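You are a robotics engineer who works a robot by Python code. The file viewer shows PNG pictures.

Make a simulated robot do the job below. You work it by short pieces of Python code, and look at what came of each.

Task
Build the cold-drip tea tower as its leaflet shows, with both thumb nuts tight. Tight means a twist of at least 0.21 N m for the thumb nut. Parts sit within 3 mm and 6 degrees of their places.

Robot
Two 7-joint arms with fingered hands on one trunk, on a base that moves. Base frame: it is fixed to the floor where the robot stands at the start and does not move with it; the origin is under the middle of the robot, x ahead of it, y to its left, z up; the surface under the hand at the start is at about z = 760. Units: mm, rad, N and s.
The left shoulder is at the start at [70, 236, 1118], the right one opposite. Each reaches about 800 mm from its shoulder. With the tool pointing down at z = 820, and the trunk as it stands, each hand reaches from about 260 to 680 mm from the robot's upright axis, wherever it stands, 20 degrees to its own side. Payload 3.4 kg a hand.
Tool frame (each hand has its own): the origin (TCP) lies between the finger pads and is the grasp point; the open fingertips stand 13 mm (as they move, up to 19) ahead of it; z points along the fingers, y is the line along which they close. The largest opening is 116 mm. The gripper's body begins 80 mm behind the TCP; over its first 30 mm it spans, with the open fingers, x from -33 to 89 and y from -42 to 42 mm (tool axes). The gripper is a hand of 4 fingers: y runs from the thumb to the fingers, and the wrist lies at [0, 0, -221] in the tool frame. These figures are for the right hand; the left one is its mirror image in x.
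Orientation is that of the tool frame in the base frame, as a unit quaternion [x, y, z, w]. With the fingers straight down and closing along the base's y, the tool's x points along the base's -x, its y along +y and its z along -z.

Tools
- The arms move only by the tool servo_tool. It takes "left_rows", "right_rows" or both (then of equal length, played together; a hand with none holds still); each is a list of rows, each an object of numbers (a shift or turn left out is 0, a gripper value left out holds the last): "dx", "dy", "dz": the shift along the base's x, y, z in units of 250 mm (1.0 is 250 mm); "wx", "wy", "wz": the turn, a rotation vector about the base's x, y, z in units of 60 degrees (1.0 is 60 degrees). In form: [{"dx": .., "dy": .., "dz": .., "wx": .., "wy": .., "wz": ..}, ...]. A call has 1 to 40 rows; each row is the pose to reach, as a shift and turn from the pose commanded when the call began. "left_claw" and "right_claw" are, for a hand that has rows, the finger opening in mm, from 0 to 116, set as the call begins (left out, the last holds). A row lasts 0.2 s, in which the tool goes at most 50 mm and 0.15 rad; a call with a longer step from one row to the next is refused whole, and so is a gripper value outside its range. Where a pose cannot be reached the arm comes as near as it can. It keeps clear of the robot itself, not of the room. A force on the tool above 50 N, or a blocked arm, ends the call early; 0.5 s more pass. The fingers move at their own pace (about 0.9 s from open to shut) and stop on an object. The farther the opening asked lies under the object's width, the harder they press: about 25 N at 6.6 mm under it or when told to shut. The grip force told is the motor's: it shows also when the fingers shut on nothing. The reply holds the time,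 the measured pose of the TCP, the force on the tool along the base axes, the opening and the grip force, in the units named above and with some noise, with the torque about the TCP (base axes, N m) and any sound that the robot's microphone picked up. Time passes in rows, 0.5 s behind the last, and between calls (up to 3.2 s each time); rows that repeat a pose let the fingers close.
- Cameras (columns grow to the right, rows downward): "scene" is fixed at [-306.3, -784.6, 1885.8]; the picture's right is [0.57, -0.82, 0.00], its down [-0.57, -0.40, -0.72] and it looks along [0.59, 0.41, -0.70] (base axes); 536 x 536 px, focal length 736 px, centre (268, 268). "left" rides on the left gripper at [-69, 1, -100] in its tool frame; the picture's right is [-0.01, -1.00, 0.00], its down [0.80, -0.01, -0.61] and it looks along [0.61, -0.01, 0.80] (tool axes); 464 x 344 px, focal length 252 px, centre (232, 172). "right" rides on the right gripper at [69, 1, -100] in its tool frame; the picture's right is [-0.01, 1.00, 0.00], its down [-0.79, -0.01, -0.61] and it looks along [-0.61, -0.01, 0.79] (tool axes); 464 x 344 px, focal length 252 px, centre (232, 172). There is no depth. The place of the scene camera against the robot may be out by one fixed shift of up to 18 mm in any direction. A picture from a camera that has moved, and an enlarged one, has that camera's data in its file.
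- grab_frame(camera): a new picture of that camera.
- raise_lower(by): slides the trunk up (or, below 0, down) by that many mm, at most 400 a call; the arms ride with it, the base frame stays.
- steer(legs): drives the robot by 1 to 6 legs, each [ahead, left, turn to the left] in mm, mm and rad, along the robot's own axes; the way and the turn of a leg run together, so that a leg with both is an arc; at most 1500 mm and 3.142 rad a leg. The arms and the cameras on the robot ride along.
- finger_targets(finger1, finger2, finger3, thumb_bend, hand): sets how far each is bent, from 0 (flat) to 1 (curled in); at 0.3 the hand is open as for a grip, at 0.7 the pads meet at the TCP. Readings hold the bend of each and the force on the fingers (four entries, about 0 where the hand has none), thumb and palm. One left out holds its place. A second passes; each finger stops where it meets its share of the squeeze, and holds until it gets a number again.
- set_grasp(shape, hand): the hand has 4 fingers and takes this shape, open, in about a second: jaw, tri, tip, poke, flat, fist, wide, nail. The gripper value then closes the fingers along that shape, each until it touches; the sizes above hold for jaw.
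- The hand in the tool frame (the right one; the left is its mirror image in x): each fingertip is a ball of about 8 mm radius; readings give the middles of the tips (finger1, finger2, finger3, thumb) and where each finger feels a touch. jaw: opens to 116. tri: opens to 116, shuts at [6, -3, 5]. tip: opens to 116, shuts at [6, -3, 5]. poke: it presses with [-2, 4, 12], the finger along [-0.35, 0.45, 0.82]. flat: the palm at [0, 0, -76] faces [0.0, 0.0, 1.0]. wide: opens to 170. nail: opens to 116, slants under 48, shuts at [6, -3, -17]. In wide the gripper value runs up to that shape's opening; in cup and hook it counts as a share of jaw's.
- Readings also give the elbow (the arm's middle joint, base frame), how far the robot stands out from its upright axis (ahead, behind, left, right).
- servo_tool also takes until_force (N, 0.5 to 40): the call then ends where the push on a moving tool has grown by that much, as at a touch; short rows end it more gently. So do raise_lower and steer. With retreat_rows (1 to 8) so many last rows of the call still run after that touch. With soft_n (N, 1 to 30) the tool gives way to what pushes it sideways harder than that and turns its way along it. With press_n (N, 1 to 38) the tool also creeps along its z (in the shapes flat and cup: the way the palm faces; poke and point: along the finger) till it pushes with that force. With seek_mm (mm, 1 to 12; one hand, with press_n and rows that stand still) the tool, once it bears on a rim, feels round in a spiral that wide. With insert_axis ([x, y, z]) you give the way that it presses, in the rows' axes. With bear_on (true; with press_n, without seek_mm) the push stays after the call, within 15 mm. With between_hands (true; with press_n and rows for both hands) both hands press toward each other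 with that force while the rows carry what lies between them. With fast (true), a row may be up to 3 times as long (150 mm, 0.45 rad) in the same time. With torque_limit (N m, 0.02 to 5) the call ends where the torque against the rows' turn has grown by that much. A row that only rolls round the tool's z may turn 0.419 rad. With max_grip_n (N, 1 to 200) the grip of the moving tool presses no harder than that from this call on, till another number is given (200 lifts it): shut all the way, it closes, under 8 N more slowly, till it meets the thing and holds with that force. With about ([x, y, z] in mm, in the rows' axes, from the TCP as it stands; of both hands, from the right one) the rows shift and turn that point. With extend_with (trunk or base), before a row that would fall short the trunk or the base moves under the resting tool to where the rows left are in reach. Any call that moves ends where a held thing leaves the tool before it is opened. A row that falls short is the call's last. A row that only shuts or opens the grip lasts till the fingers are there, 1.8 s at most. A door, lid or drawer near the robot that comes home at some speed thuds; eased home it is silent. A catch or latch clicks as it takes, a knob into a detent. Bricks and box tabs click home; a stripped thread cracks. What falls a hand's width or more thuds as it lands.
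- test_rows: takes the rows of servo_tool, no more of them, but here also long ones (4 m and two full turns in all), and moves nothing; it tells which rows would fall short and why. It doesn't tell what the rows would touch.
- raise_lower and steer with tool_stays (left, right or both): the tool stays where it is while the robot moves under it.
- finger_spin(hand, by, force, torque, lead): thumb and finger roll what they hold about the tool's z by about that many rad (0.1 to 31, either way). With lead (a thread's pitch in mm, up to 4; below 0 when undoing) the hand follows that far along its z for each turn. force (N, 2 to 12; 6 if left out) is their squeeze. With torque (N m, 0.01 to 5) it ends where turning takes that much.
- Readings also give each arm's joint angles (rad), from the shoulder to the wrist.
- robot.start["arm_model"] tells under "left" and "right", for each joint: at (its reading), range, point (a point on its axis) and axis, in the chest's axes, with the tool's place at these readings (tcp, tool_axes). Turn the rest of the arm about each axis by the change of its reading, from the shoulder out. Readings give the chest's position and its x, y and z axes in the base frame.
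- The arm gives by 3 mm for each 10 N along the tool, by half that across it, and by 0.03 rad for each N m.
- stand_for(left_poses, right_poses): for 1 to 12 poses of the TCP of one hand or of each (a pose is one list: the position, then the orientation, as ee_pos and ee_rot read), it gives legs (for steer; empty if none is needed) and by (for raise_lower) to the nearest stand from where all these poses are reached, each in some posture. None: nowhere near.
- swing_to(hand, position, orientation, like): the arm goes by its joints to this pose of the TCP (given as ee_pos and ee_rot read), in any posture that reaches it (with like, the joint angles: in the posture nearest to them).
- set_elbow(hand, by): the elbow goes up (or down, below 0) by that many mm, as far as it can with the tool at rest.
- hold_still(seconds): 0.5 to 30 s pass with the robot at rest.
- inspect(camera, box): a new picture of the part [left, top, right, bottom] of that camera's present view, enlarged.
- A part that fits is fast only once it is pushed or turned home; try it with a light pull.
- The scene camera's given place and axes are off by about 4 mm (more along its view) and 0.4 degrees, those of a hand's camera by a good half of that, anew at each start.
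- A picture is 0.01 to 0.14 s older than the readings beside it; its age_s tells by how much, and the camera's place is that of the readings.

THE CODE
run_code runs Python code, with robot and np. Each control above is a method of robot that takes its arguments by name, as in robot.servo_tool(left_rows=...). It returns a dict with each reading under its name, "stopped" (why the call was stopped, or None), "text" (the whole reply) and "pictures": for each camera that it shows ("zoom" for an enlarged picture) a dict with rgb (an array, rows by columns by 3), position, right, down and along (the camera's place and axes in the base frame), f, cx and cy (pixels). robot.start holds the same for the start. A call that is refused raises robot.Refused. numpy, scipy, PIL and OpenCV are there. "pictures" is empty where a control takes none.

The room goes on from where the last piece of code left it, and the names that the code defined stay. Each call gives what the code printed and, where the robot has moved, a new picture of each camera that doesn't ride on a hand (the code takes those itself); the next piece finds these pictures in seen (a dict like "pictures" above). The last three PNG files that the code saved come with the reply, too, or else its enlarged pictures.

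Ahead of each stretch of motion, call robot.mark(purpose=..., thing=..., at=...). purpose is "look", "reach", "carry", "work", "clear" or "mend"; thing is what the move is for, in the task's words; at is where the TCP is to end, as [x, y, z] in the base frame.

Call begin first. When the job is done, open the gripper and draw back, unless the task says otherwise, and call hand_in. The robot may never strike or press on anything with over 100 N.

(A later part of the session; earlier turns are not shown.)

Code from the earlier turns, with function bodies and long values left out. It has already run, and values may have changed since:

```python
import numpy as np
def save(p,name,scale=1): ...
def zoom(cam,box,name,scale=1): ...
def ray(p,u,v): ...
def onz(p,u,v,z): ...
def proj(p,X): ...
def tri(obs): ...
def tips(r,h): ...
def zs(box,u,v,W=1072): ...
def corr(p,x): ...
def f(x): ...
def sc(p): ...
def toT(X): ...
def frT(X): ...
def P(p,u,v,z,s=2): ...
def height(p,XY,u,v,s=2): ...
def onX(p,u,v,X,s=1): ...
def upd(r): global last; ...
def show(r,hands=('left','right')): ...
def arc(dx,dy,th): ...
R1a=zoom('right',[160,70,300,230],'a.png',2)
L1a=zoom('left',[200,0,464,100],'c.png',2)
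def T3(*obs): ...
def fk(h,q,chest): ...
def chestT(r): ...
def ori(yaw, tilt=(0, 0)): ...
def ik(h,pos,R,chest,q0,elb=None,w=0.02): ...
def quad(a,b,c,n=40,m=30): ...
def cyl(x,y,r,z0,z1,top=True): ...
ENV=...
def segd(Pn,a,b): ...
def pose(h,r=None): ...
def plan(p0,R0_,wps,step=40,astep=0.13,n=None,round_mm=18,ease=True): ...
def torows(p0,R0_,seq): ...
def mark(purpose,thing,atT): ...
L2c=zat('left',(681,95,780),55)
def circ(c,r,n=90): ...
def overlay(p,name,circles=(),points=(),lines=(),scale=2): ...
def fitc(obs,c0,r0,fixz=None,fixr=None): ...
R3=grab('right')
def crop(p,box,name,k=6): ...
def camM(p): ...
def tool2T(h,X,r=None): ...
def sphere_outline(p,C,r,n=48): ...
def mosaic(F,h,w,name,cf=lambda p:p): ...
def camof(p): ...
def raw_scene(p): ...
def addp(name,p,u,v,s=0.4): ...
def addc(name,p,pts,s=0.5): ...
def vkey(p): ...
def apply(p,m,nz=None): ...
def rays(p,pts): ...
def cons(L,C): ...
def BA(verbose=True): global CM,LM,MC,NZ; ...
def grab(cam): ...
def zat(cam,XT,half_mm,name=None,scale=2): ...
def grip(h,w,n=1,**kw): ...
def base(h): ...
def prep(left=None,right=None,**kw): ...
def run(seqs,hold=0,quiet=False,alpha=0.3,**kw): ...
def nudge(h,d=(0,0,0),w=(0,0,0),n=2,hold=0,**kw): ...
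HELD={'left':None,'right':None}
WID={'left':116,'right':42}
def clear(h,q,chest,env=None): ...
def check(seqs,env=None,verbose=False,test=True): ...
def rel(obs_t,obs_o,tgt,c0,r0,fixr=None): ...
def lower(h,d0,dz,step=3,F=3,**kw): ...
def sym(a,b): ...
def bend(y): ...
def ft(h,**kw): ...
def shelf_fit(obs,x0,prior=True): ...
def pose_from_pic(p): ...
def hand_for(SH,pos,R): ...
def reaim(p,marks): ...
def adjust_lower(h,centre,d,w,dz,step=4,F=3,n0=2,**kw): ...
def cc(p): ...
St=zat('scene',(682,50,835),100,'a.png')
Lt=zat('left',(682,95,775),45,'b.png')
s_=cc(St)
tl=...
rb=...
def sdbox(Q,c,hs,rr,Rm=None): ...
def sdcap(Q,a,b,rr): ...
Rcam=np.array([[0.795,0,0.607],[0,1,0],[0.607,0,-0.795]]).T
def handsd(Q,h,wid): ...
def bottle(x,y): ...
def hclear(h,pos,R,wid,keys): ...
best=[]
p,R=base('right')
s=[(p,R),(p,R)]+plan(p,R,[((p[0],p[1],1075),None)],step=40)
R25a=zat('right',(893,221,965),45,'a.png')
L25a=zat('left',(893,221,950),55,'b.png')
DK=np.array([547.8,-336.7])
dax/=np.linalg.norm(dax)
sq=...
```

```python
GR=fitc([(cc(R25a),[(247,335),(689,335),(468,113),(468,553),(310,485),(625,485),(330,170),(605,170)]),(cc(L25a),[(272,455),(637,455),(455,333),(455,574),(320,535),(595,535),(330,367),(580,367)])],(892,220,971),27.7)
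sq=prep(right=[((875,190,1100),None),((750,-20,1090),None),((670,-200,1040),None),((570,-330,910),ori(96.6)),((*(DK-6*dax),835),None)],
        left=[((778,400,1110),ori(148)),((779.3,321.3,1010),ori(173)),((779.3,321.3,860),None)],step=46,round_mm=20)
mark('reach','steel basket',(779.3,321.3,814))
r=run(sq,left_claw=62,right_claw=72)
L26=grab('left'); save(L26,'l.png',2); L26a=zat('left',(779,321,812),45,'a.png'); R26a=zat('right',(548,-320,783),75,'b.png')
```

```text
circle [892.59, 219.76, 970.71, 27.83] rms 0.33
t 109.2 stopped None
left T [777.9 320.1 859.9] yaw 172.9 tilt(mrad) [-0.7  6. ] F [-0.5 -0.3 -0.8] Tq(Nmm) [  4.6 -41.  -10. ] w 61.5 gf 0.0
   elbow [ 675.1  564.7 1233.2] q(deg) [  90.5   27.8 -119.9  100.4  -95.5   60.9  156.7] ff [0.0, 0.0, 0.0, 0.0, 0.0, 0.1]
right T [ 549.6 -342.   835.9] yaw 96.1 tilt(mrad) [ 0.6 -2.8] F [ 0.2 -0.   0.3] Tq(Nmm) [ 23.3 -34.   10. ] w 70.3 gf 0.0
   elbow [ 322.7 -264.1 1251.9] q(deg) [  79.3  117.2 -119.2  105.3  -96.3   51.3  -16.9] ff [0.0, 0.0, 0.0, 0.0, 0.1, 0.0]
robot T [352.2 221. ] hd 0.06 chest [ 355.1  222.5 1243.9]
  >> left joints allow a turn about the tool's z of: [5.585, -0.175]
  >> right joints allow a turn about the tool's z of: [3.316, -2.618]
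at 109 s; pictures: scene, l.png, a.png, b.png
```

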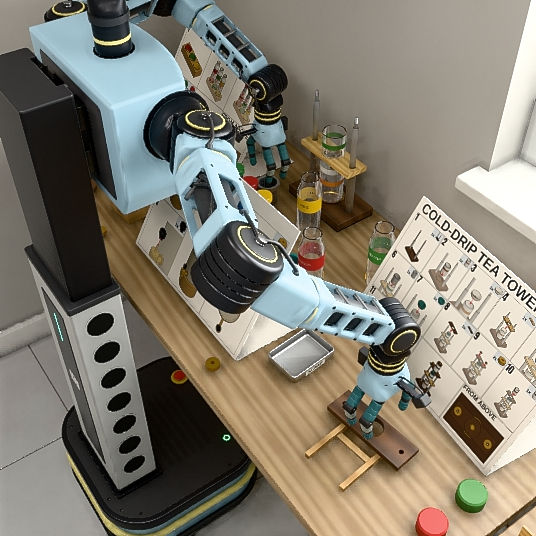

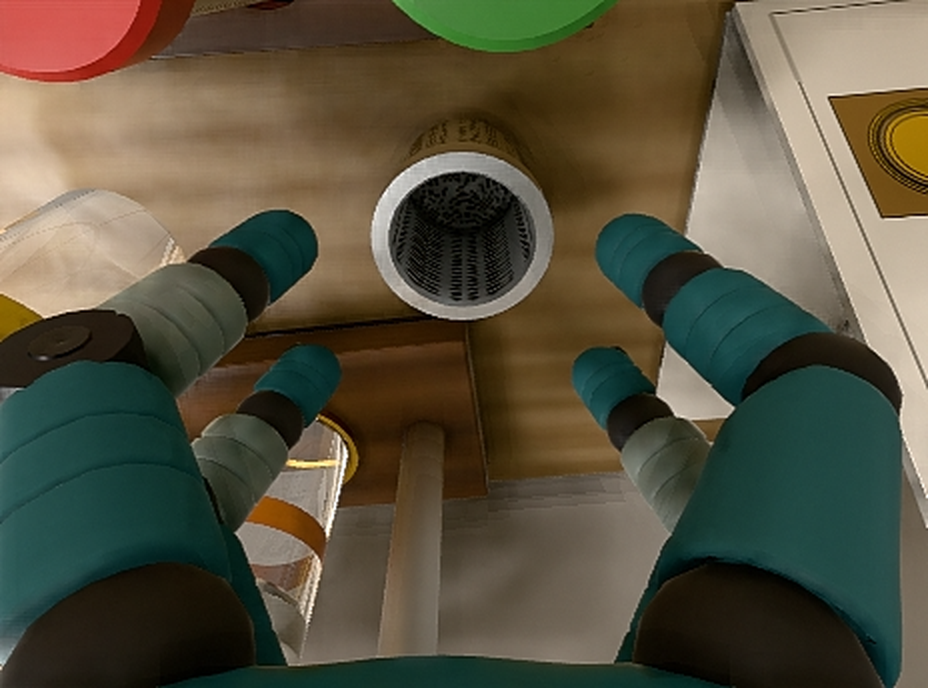

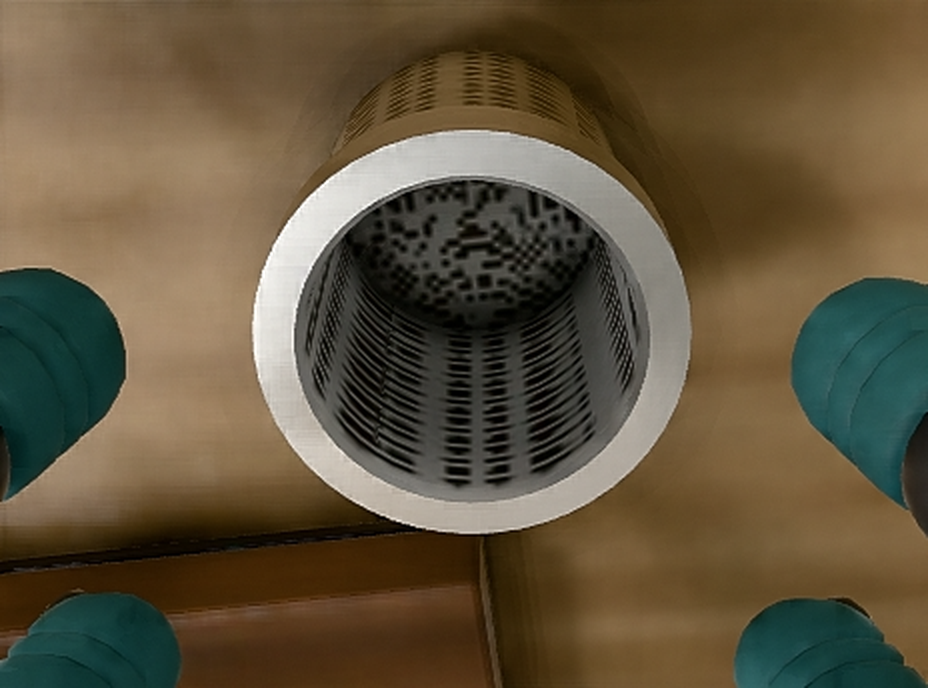

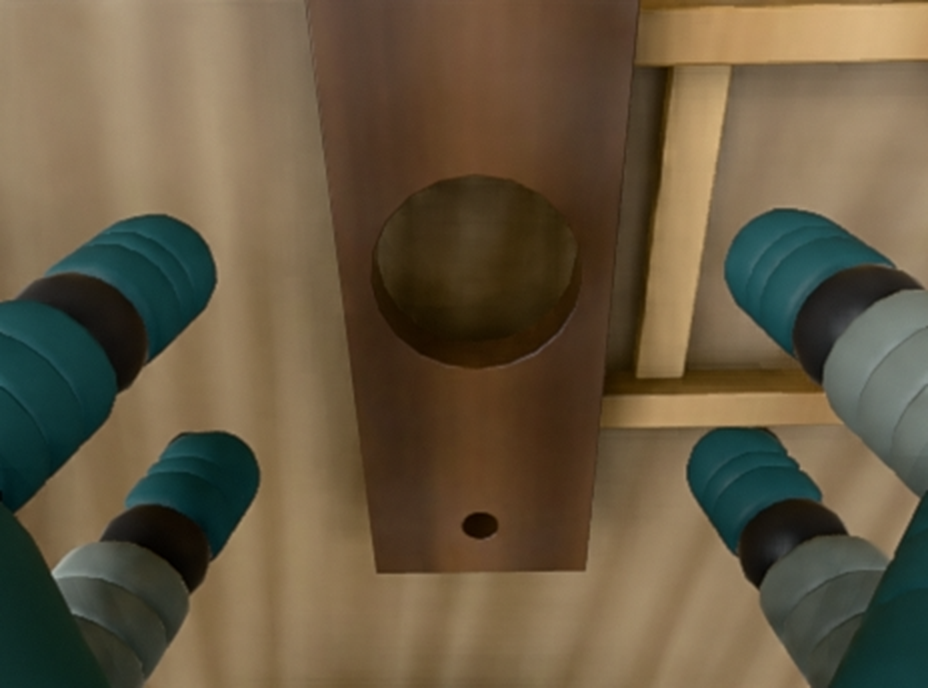

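```python
b26=[(252,335),(472,129),(692,335),(472,534),(320,187),(625,187),(320,478),(625,478)]
x=fitc([(cc(L26a),b26)],(779,321,814),27.9,fixr=27.9); x=fitc([(cc(L26a),b26)],(779,321,814),27.9,fixz=814.2)
print('flange low edge',height(cc(L26a),x[:2]+27.9*np.array([-0.99,0.12]),472,106))
fitc([(cc(L26a),[(294,338),(472,176),(650,338),(472,501)])],(779,321,814),22,fixz=814.2)
```

```text
circle [778.31, 321.33, 815.28, 27.9] rms 0.05
circle [778.84, 321.27, 814.2, 28.11] rms 0.05
flange low edge [751.2 324.5 803.6]
circle [778.65, 321.25, 814.2, 22.72] rms 0.07
at 109 s; pictures: none, as the robot has not moved
```

```python
r=run(prep(left=[((779.0,321.6,838),ori(173)),((779.0,321.6,813.8),None)],step=22))
r=grip('left',0,max_grip_n=10)
L27a=zat('left',(779,321,812),50,'a.png'); S27=zat('scene',(779,321,812),60,'b.png')
HELD['left']=[((0,0,0),(0,0,32),26)]; WID['left']=40
p,R=base('left')
sq=prep(left=[((p[0],p[1],1000),ori(160)),((800,290,1110),ori(135)),((892.5,220,1120),ori(122)),((892.5,220,1038),None)],step=42,round_mm=18)
check(sq)
```

```text
t 110.7 stopped None
left T [778.9 321.6 815.4] yaw 172.9 tilt(mrad) [-2.7  5.7] F [ 0.  -0.3  0.8] Tq(Nmm) [-24.6 -19.8  10. ] w 61.5 gf 0.0
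   elbow [ 676.6  551.8 1205.6] q(deg) [  84.9   25.1 -121.6   94.7  -98.7   57.1  156.2] ff [0.0, 0.0, 0.0, 0.0, 0.0, 0.0]
robot T [352.3 221.1] hd 0.06 chest [ 355.3  222.5 1243.8]
  >> left joints allow a turn about the tool's z of: [5.585, -0.349]
t 112.2 stopped None
left T [778.9 321.6 815.2] yaw 172.9 tilt(mrad) [-0.7  6. ] F [ 0.2 -0.  -0.5] Tq(Nmm) [ 0.  0. 30.] w 39.8 gf 9.9
   elbow [ 680.3  552.7 1204. ] q(deg) [  84.9   25.1 -121.7   94.7  -98.7   57.   156.3] ff [9.1, 8.5, 9.2, 0.0, 8.2, 0.1]
robot T [352.3 221.1] hd 0.06 chest [ 355.3  222.5 1243.8]
  >> left joints allow a turn about the tool's z of: [5.585, -0.349]
   tips [[-19.4, 27.1, 4.0], [19.7, 27.8, 3.8], [19.8, -27.8, 4.2], [-18.6, -27.0, 4.1]] [0.57, 0.56, 0.56, 0.56]
left 15 rows; min clear [((22, 'f191', 'posts'), 14, np.float64(0.0)), ((23, 'f191', 'posts'), 13, np.float64(0.0)), ((23, 'kn-191', 'infusers'), 0, np.float64(0.0))] max err 0.0 end q [  99.    4. -103.   61.  -76.   84.   87.] elbow [ 696.  452. 1283.]
test: ['every row is in reach']
at 112 s; pictures: scene, a.png, b.png
```

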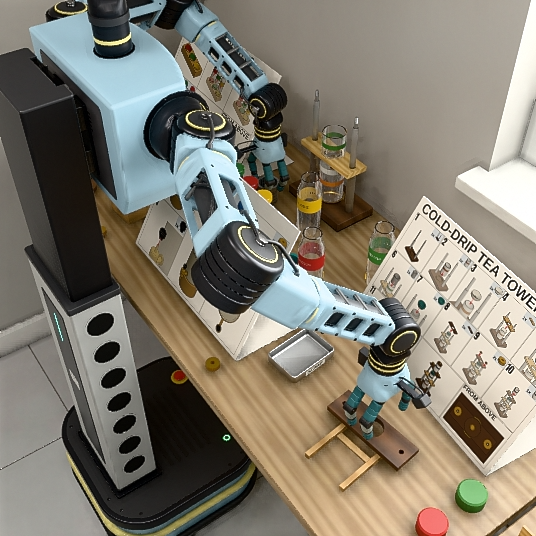

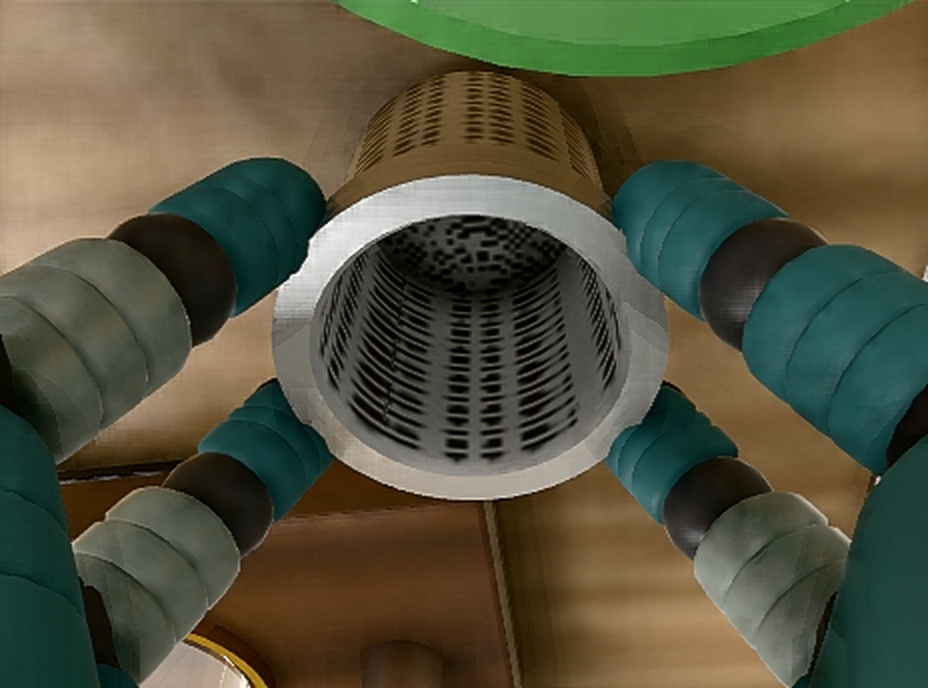

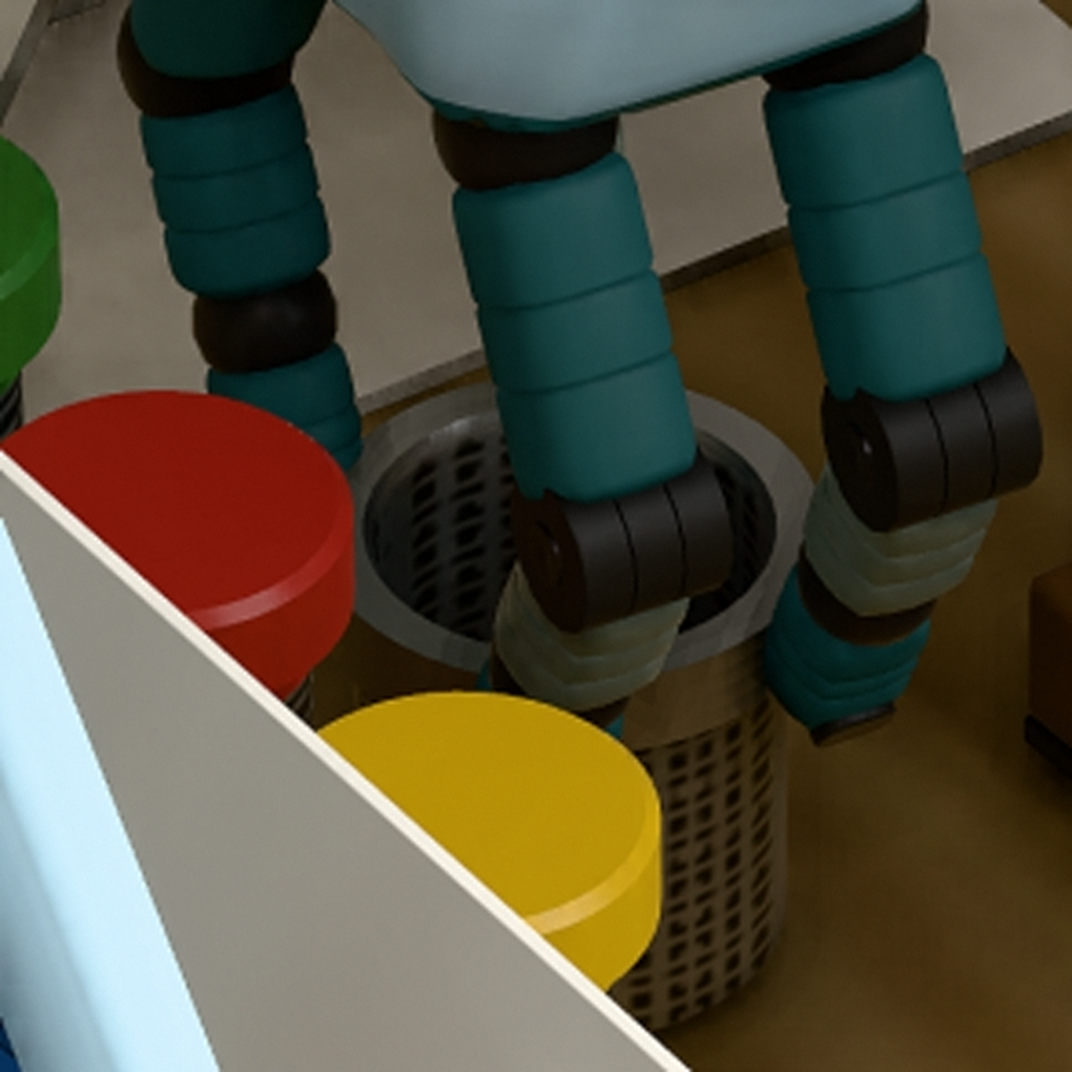

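```python
sq=prep(left=[((p[0],p[1],1000),ori(160)),((800,285,1110),ori(132)),((892.5,220,1120),ori(115)),((892.5,220,1038),None)],step=42,round_mm=18)
mark('carry','steel basket',(892.5,220,982))
r=run(sq)
L28a=zat('left',(893,220,990),50,'a.png'); S28=zat('scene',(893,220,985),60,'b.png')
```

```text
t 116.6 stopped None
left T [ 891.8  221.5 1038.5] yaw 115.3 tilt(mrad) [-6.3  0.4] F [ 0.7 -0.2 -0.1] Tq(Nmm) [ 41.    4.6 -10. ] w 39.5 gf 10.0
   elbow [ 694.6  457.1 1282.3] q(deg) [  99.     4.9 -102.    61.9  -76.6   84.5   80.4] ff [9.5, 8.9, 9.7, 0.0, 8.6, 0.1]
robot T [352.3 221.1] hd 0.06 chest [ 356.1  221.6 1246. ]
  >> left joints allow a turn about the tool's z of: [4.363, -1.571]
at 117 s; pictures: scene, a.png, b.png
```

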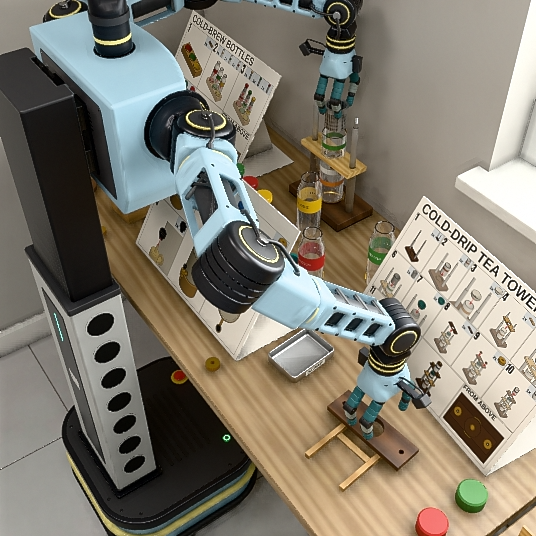

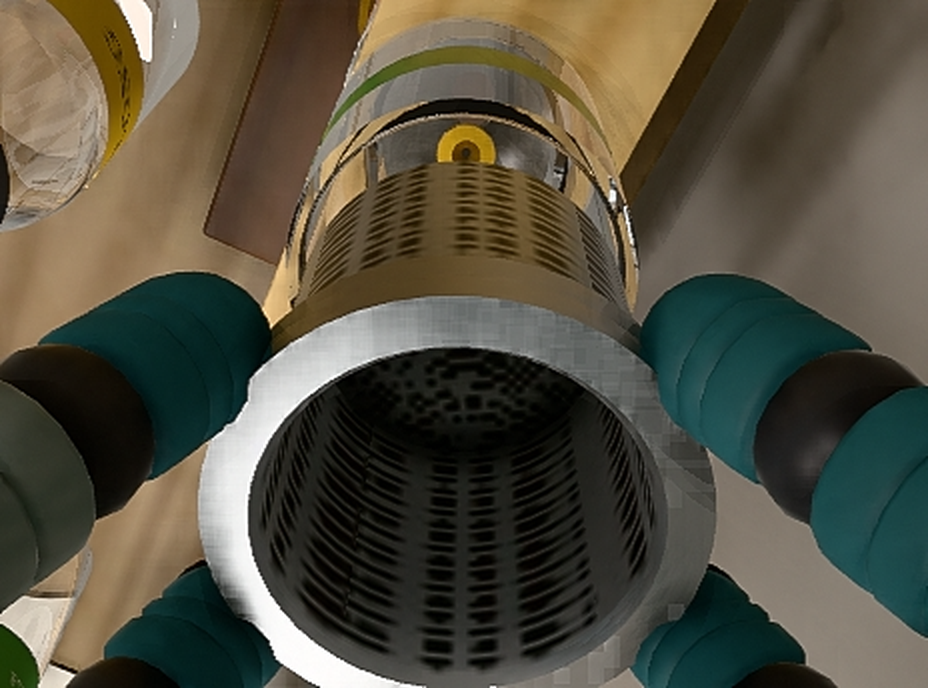

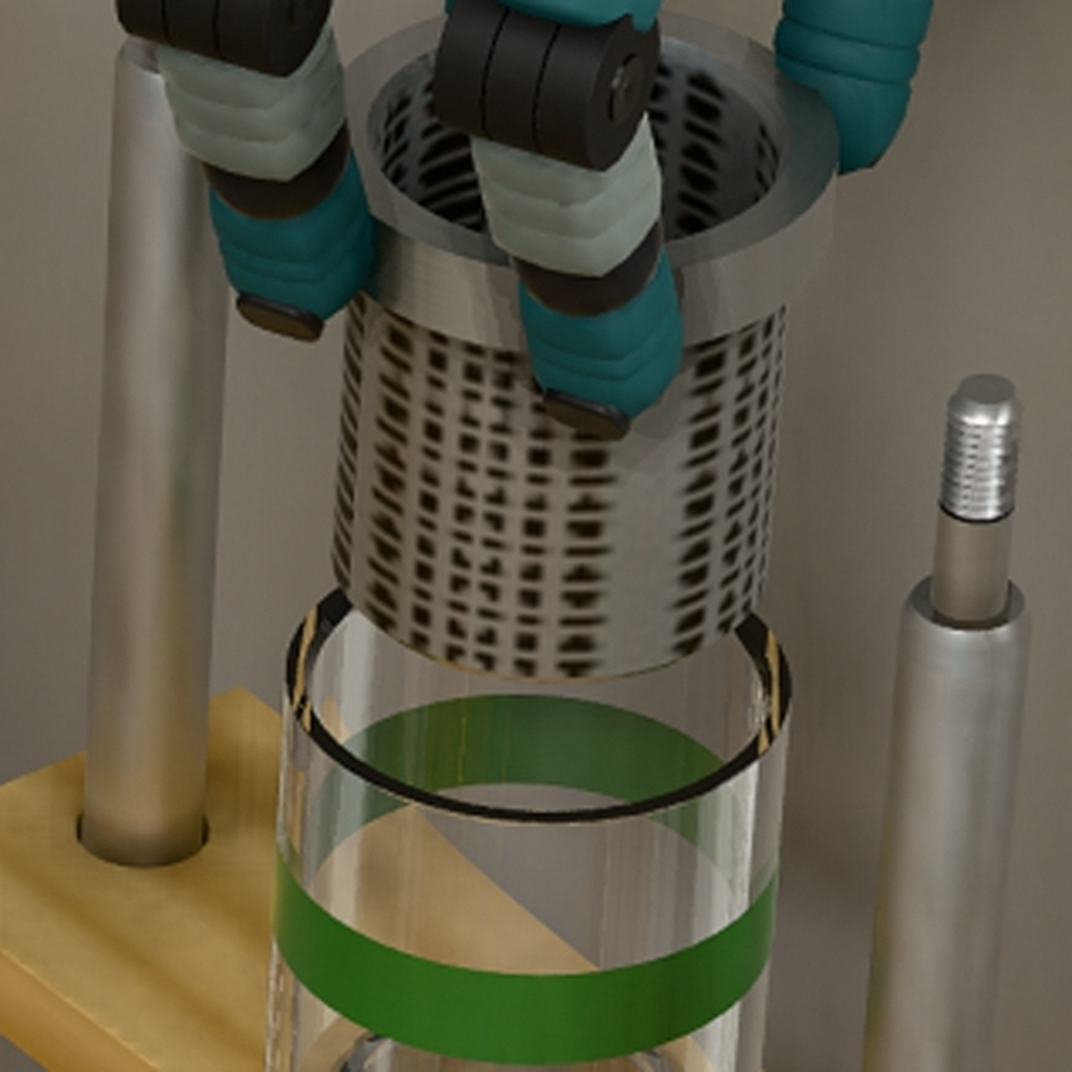

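```python
tS=[(285,678),(792,684),(540,824),(350,773),(730,778),(320,603)]; tL=[(465,98),(385,113),(545,115),(325,165),(605,170),(287,250),(638,255)]
x=rel([(S28,tS),(L28a,tL)],[(S28,[(331,555),(355,610),(450,665),(560,681),(680,655),(745,615),(768,570)]),(L28a,[(465,162),(400,172),(530,176),(345,208),(585,212)])],GR,(893,220,984),24)
x2=rel([(S28,tS),(L28a,tL)],[(S28,[(838,150),(690,266),(790,226),(375,218),(450,255),(345,55)]),(L28a,[(198,500),(716,505),(465,296),(320,328),(600,332)])],GR,(893,220,1038),28)
```

```text
circle [891.07, 218.83, 970.71, 27.83] rms 0.16
circle [891.46, 221.0, 970.71, 27.83] rms 0.21
circle [892.87, 219.74, 986.63, 23.91] rms 0.21
offset from target [0.28, -0.03, 15.92]
circle [891.07, 218.83, 970.71, 27.83] rms 0.16
circle [891.46, 221.0, 970.71, 27.83] rms 0.21
circle [892.9, 219.67, 1040.01, 28.13] rms 0.29
offset from target [0.3, -0.1, 69.3]
at 117 s; pictures: none, as the robot has not moved
```

```python
r=lower('left',(-0.3,0),63,step=3.5,F=3)
L29a=zat('left',(893,220,970),50,'a.png'); S29=zat('scene',(893,220,965),60,'b.png')
```

```text
t 121.0 stopped stopped in row 18 (left hand): the force on the tool changed by as much as was asked; the commanded pose now lies on the row's line, as far along as the tool got
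left T [892.8 221.2 979.4] yaw 115.3 tilt(mrad) [-6.3  0.4] F [-0.   1.3  0.9] Tq(Nmm) [-45.8 -49.  -10. ] w 39.5 gf 9.7
   elbow [ 700.2  452.  1253.3] q(deg) [  93.4    4.1 -104.8   60.9  -79.6   79.    80.4] ff [10.0, 9.7, 10.5, 0.0, 9.8, 0.0]
robot T [352.3 221.1] hd 0.06 chest [ 356.1  221.6 1246. ]
  >> left joints allow a turn about the tool's z of: [4.363, -1.571]
  >> stopped in row 18 (left hand): the force on the tool changed by as much as was asked; the commanded pose now lies on the row's line, as far along as the tool got
at 121 s; pictures: scene, a.png, b.png
```

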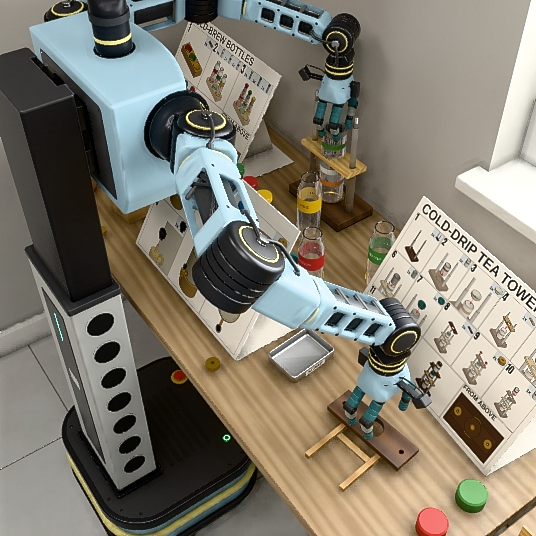

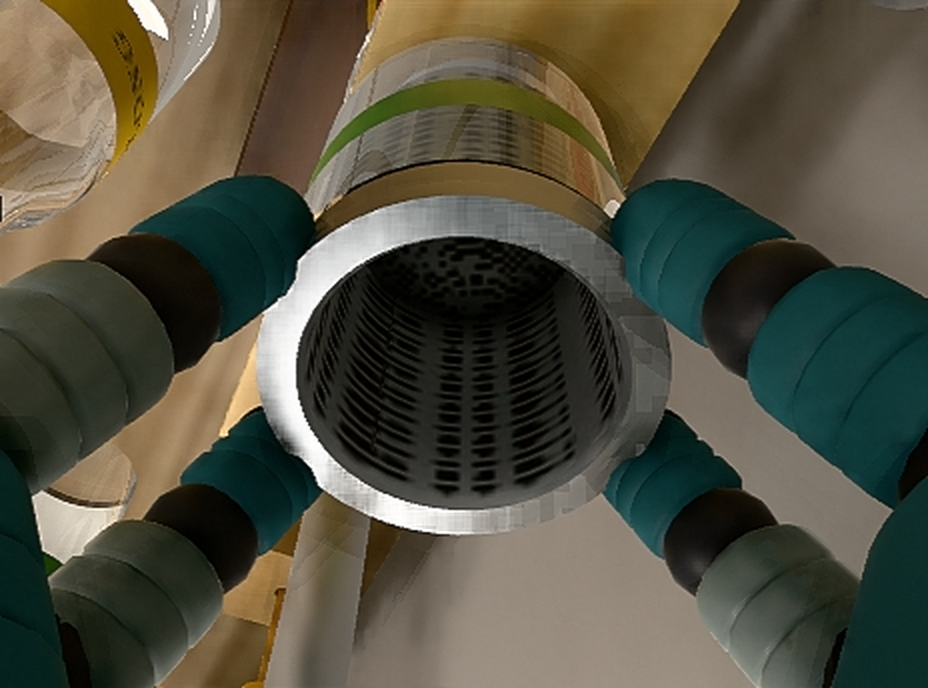

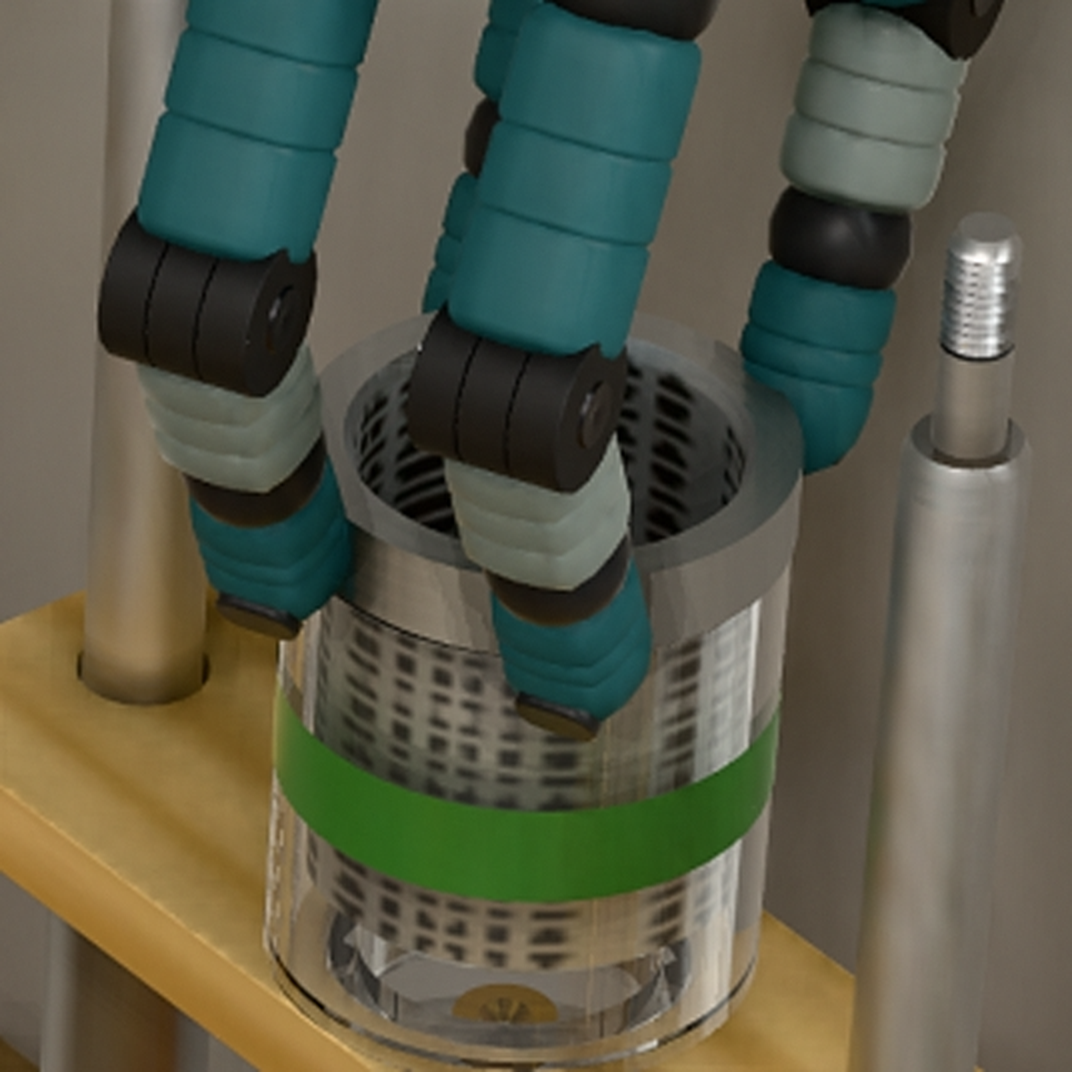

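```python
p,R=base('left'); HELD['left']=None; WID['left']=54
mark('clear','steel basket',(p[0],p[1],1070))
s=[(p,R),(p,R)]+plan(p,R,[((p[0],p[1],1070),None)],step=40)
r=run({'left':s},left_claw=54)
L30a=zat('left',(893,220,980),45,'a.png'); S30=zat('scene',(893,220,985),80,'b.png')
Rt=ori(113,(-5,0)); pt=np.array([682.5,95,777.2])-Rt.apply([0,0,5]); print(pt)
sq=prep(left=[((860,215,1085),None),((720,125,1060),Rt),((pt[0],pt[1]+3,990),None),((pt[0],pt[1]+2,835),None)],step=42,round_mm=18)
check(sq,verbose=True)
check({'left':sq['left']+[(pt+[0,1,25],Rt),(pt,Rt)]})
print([hclear('left',pp,RR,54,['red','yellow','infusers','fin','urnleaf'])[0] for pp,RR in sq['left'][6:]+[(pt+[0,1,25],Rt),(pt,Rt)]])
```

```text
t 123.6 stopped None
left T [ 891.2  222.2 1068.8] yaw 115.3 tilt(mrad) [-6.3  0.4] F [ 0.1 -1.1  0.5] Tq(Nmm) [9.4 3.5 0. ] w 54.5 gf 0.1
   elbow [ 693.   455.7 1296.9] q(deg) [ 101.5    5.1 -100.    61.4  -75.5   87.8   80.2] ff [0.0, 0.1, 0.0, 0.0, 0.0, 0.1]
robot T [352.3 221.1] hd 0.06 chest [ 356.   221.6 1246. ]
  >> left joints allow a turn about the tool's z of: [4.363, -1.571]
[682.5  95.4 782.2]
0 [ 875.3  217.5 1076.8] [103.   6. -99.  66. -75.  88.  83.] [ 693.  460. 1301.] [(36, 'f-19-1', 'posts'), (41, 'kn19-1', 'wall'), (45, 'f19-1', 'wall')] 0.0
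1 [ 842.2  203.1 1081.2] [104.   8. -98.  75. -74.  87.  90.] [ 691.  469. 1308.] [(46, 'f19-1', 'posts'), (54, 'f-19-1', 'posts'), (69, 'f191', 'posts')] 0.0
2 [ 810.1  182.9 1076.1] [104.   8. -98.  82. -74.  85.  96.] [ 691.  470. 1309.] [(44, 'f19-1', 'posts'), (69, 'kn19-1', 'posts'), (74, 'f-19-1', 'posts')] 0.0
3 [ 778.   162.3 1070.4] [104.   7. -97.  87. -75.  82. 102.] [ 691.  465. 1310.] [(64, 'f19-1', 'posts'), (72, 'kn19-1', 'posts'), (86, 'f-19-1', 'posts')] 0.0
4 [ 746.   141.7 1064.4] [104.   5. -97.  92. -75.  80. 108.] [ 691.  456. 1310.] [(89, 'kn19-1', 'posts'), (91, 'f19-1', 'posts'), (104, 'kn-19-1', 'posts')] 0.0
5 [ 718.3  123.5 1051. ] [104.   3. -98.  95. -77.  77. 113.] [ 691.  444. 1307.] [(81, 'f-191', 'urnleaf'), (83, 'kn-191', 'urnleaf'), (96, 'f191', 'urnleaf')] 0.0
6 [ 699.5  110.5 1021.5] [ 102.   -0. -100.   96.  -80.   74.  117.] [ 693.  430. 1296.] [(50, 'kn-191', 'urnleaf'), (52, 'f-191', 'urnleaf'), (64, 'kn191', 'urnleaf')] 0.0
7 [685.5 100.5 988.1] [  99.   -3. -103.   96.  -83.   71.  120.] [ 693.  416. 1281.] [(24, 'kn-191', 'urnleaf'), (28, 'f-191', 'urnleaf'), (39, 'kn191', 'urnleaf')] 0.0
8 [682.5  98.2 950.6] [  96.   -5. -107.   95.  -86.   67.  121.] [ 694.  408. 1263.] [(33, 'kn-191', 'urnleaf'), (35, 'f191', 'red'), (37, 'f-191', 'urnleaf')] 0.0
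9 [682.5  97.9 912.1] [  92.   -6. -111.   92.  -90.   64.  121.] [ 693.  401. 1243.] [(21, 'f191', 'red'), (41, 'kn191', 'red'), (45, 'palmB', 'urnleaf')] 0.0
10 [682.5  97.7 873.6] [  88.   -8. -115.   89.  -93.   60.  121.] [ 690.  394. 1222.] [(13, 'f191', 'red'), (24, 'kn191', 'red'), (37, 'kn-19-1', 'yellow')] 0.0
11 [682.5  97.5 846.6] [  85.  -10. -117.   85.  -94.   58.  120.] [ 687.  388. 1206.] [(13, 'f191', 'red'), (20, 'kn191', 'red'), (31, 'kn-19-1', 'yellow')] 0.0
12 [682.5  97.4 835. ] [  83.  -10. -119.   84.  -95.   57.  120.] [ 685.  386. 1199.] [(13, 'f191', 'red'), (17, 'kn191', 'red'), (26, 'palmA', 'red')] 0.0
left 13 rows; min clear [((13, 'f191', 'red'), 10, np.float64(0.0)), ((13, 'f191', 'red'), 11, np.float64(0.0)), ((13, 'f191', 'red'), 12, np.float64(0.0))] max err 0.0 end q [  83.  -10. -119.   84.  -95.   57.  120.] elbow [ 685.  386. 1199.]
test: ['every row is in reach']
left 15 rows; min clear [((11, 'f191', 'red'), 14, np.float64(0.0)), ((12, 'f191', 'red'), 13, np.float64(0.0)), ((13, 'f191', 'red'), 10, np.float64(0.0))] max err 0.0 end q [  76.  -13. -123.   75.  -98.   53.  117.] elbow [ 673.  372. 1166.]
test: ['every row is in reach']
[(52.4, 'fing', 'urnleaf'), (26.6, 'fing', 'urnleaf'), (35.1, 'fing', 'red'), (20.7, 'fing', 'red'), (13.4, 'fing', 'red'), (13.2, 'fing', 'red'), (13.1, 'fing', 'red'), (12.3, 'fing', 'red'), (9.6, 'box', 'red')]
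at 124 s; pictures: scene, a.png, b.png
```

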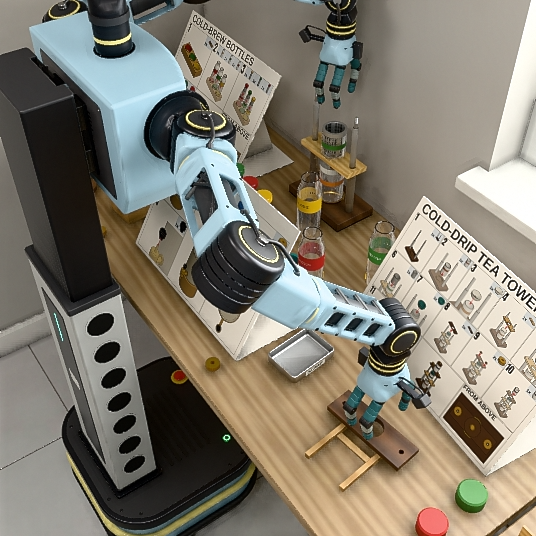

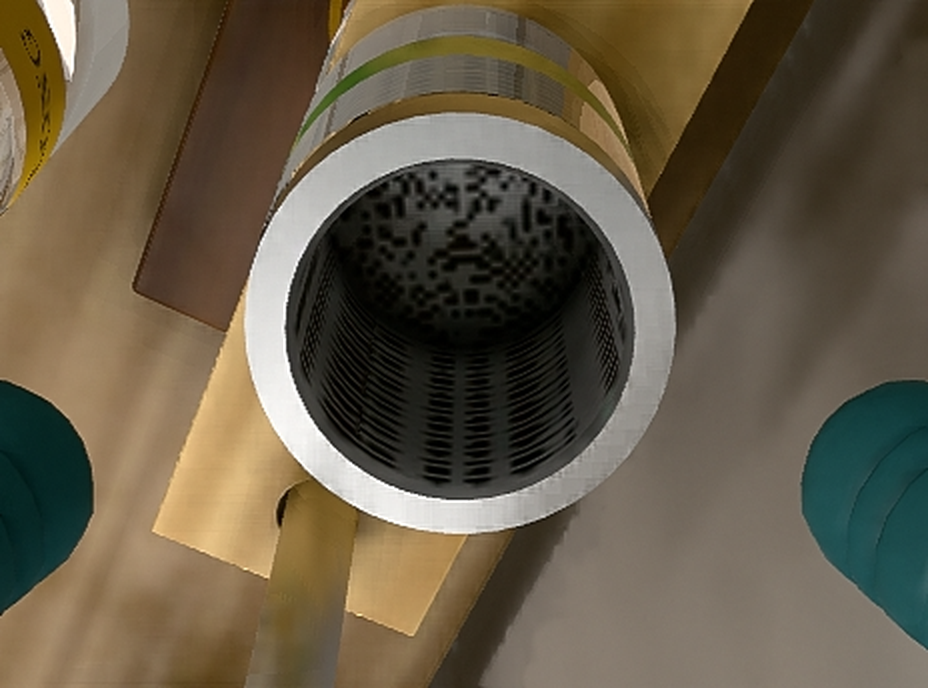

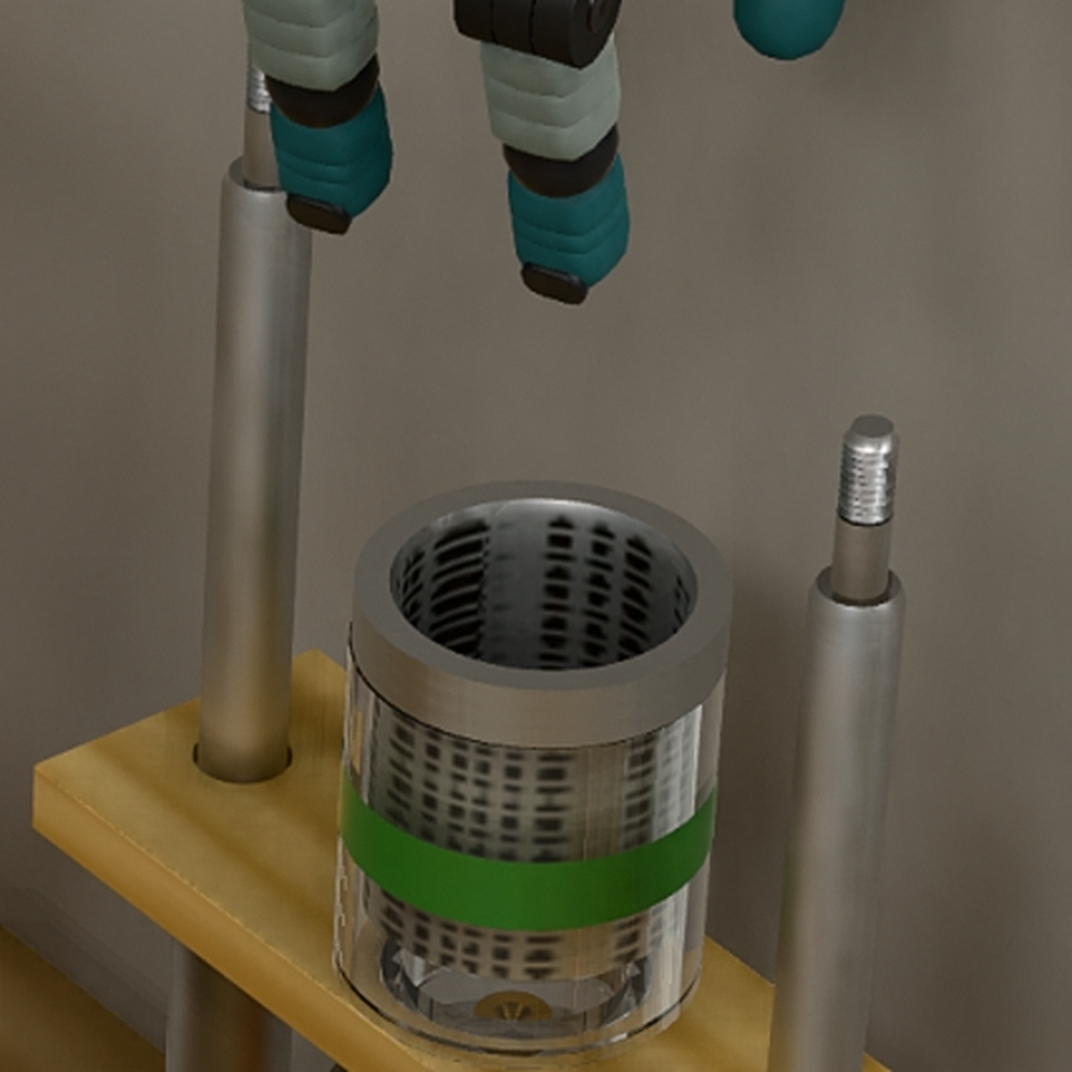

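```python
BK=fitc([(cc(L30a),[(244,320),(676,325),(460,112),(462,534),(310,172),(612,174),(310,478),(612,478)]),(cc(S30),[(354,585),(734,588),(545,480),(545,690)])],(892,220,981),28)
sq=prep(left=[((860,215,1085),None),((725,130,1055),Rt),((697,108,945),None),((pt[0]+2,pt[1]+4,880),None),((pt[0],pt[1]+2,845),None)],step=36,round_mm=15)
check(sq)
mark('reach','teal ring',pt)
r=run(sq)
L31=grab('left'); save(L31,'l.png',2); L31a=zat('left',(682.5,95,780),45,'a.png'); S31=zat('scene',(682,60,860),100,'b.png')
```

```text
circle [892.06, 220.09, 980.18, 28.04] rms 0.28
left 14 rows; min clear [((13, 'f191', 'red'), 12, np.float64(0.0)), ((13, 'f191', 'red'), 13, np.float64(0.0)), ((14, 'f191', 'red'), 11, np.float64(0.0))] max err 0.0 end q [  84.   -9. -117.   85.  -95.   59.  120.] elbow [ 687.  389. 1203.]
test: ['every row is in reach']
t 127.0 stopped None
left T [680.2  96.5 844.4] yaw 112.8 tilt(mrad) [  3.1 -88.4] F [-0.4 -0.5  0.1] Tq(Nmm) [21.1 29.2 10. ] w 54.5 gf 0.1
   elbow [ 684.7  389.2 1206.6] q(deg) [  84.8   -9.9 -117.8   85.6  -94.6   57.9  120.7] ff [0.0, 0.0, 0.1, 0.0, 0.0, 0.0]
robot T [352.3 221.1] hd 0.06 chest [ 355.1  221.1 1243.2]
  >> left joints allow a turn about the tool's z of: [5.061, -0.873]
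at 127 s; pictures: scene, l.png, a.png, b.png
```

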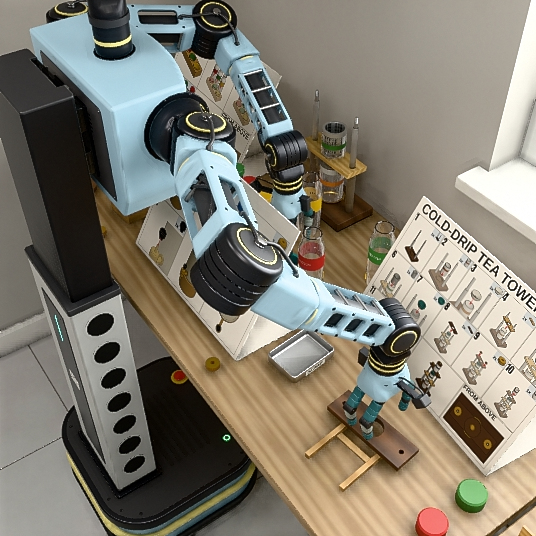

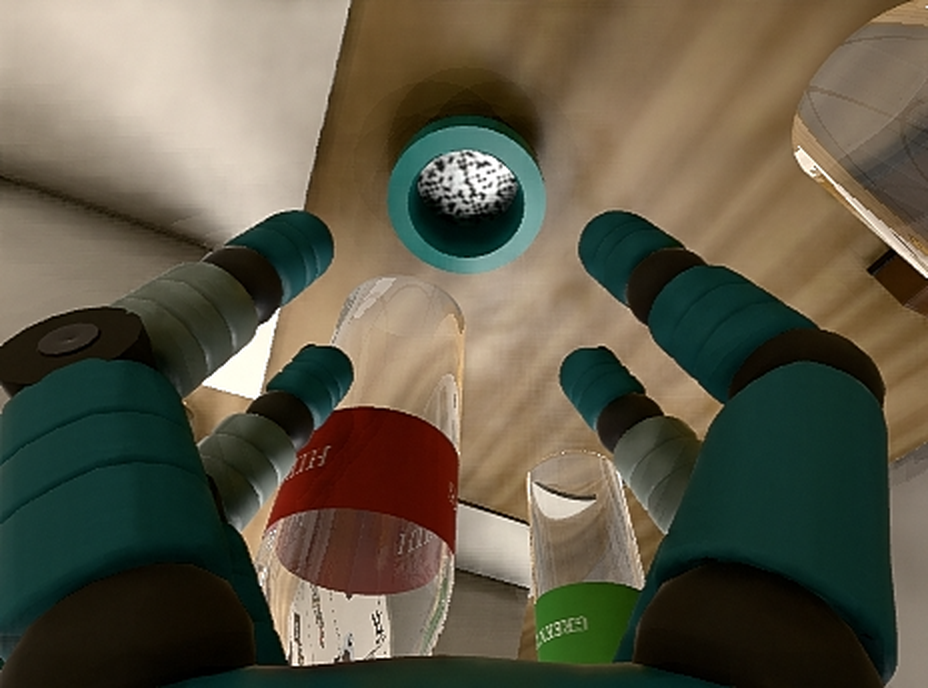

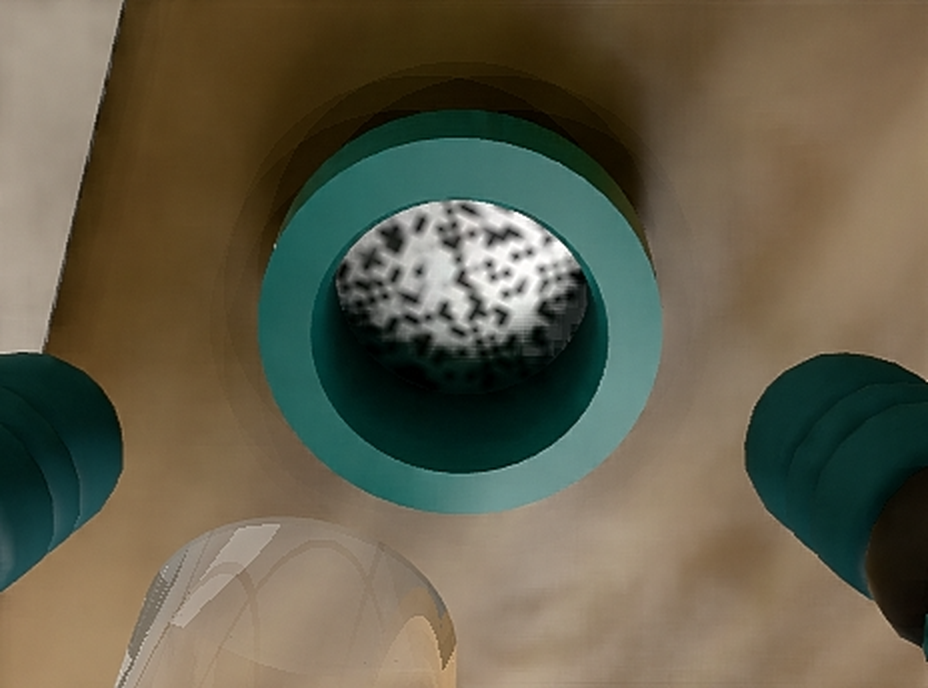

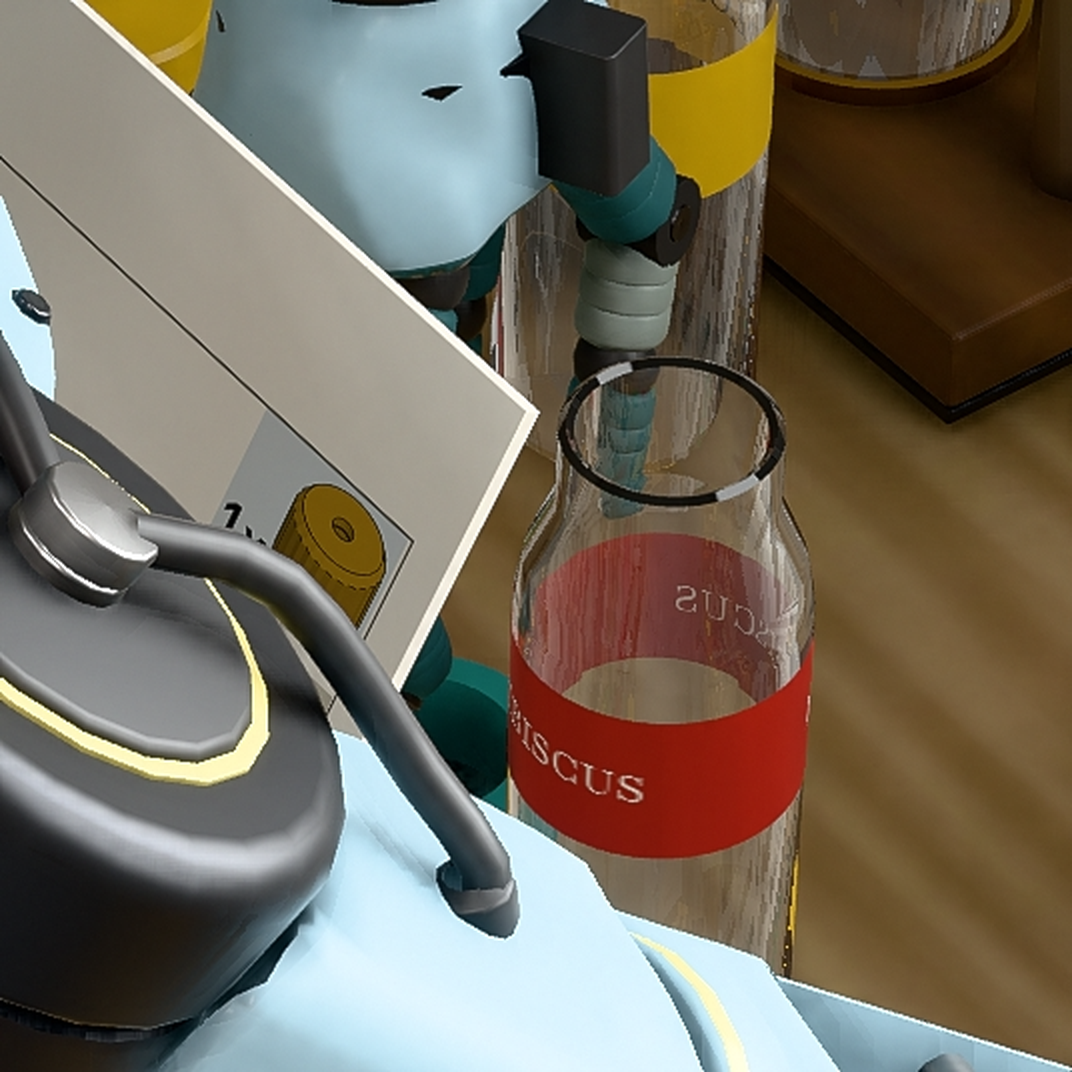

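```python
t31=[(259,328),(662,325),(460,137),(460,514),(320,190),(600,190),(320,460),(600,460)]
x=fitc([(cc(L31a),t31)],(682,95,782),26,fixr=26.05); x=fitc([(cc(L31a),t31)],(682,95,782),26,fixz=782.0)
print('flange low',height(cc(L31a),x[:2]+26*np.array([-0.39,0.92]),465,109))
tg=np.array([x[0],x[1],777.0])-Rt.apply([0,0,4.2]); print(tg,base('left')[0])
```

```text
circle [681.17, 95.2, 780.74, 26.05] rms 0.13
circle [680.95, 95.8, 782.0, 25.84] rms 0.13
flange low [671.  119.8 772.4]
[681.   96.2 781.2] [681.8  97.1 844.8]
at 127 s; pictures: none, as the robot has not moved
```

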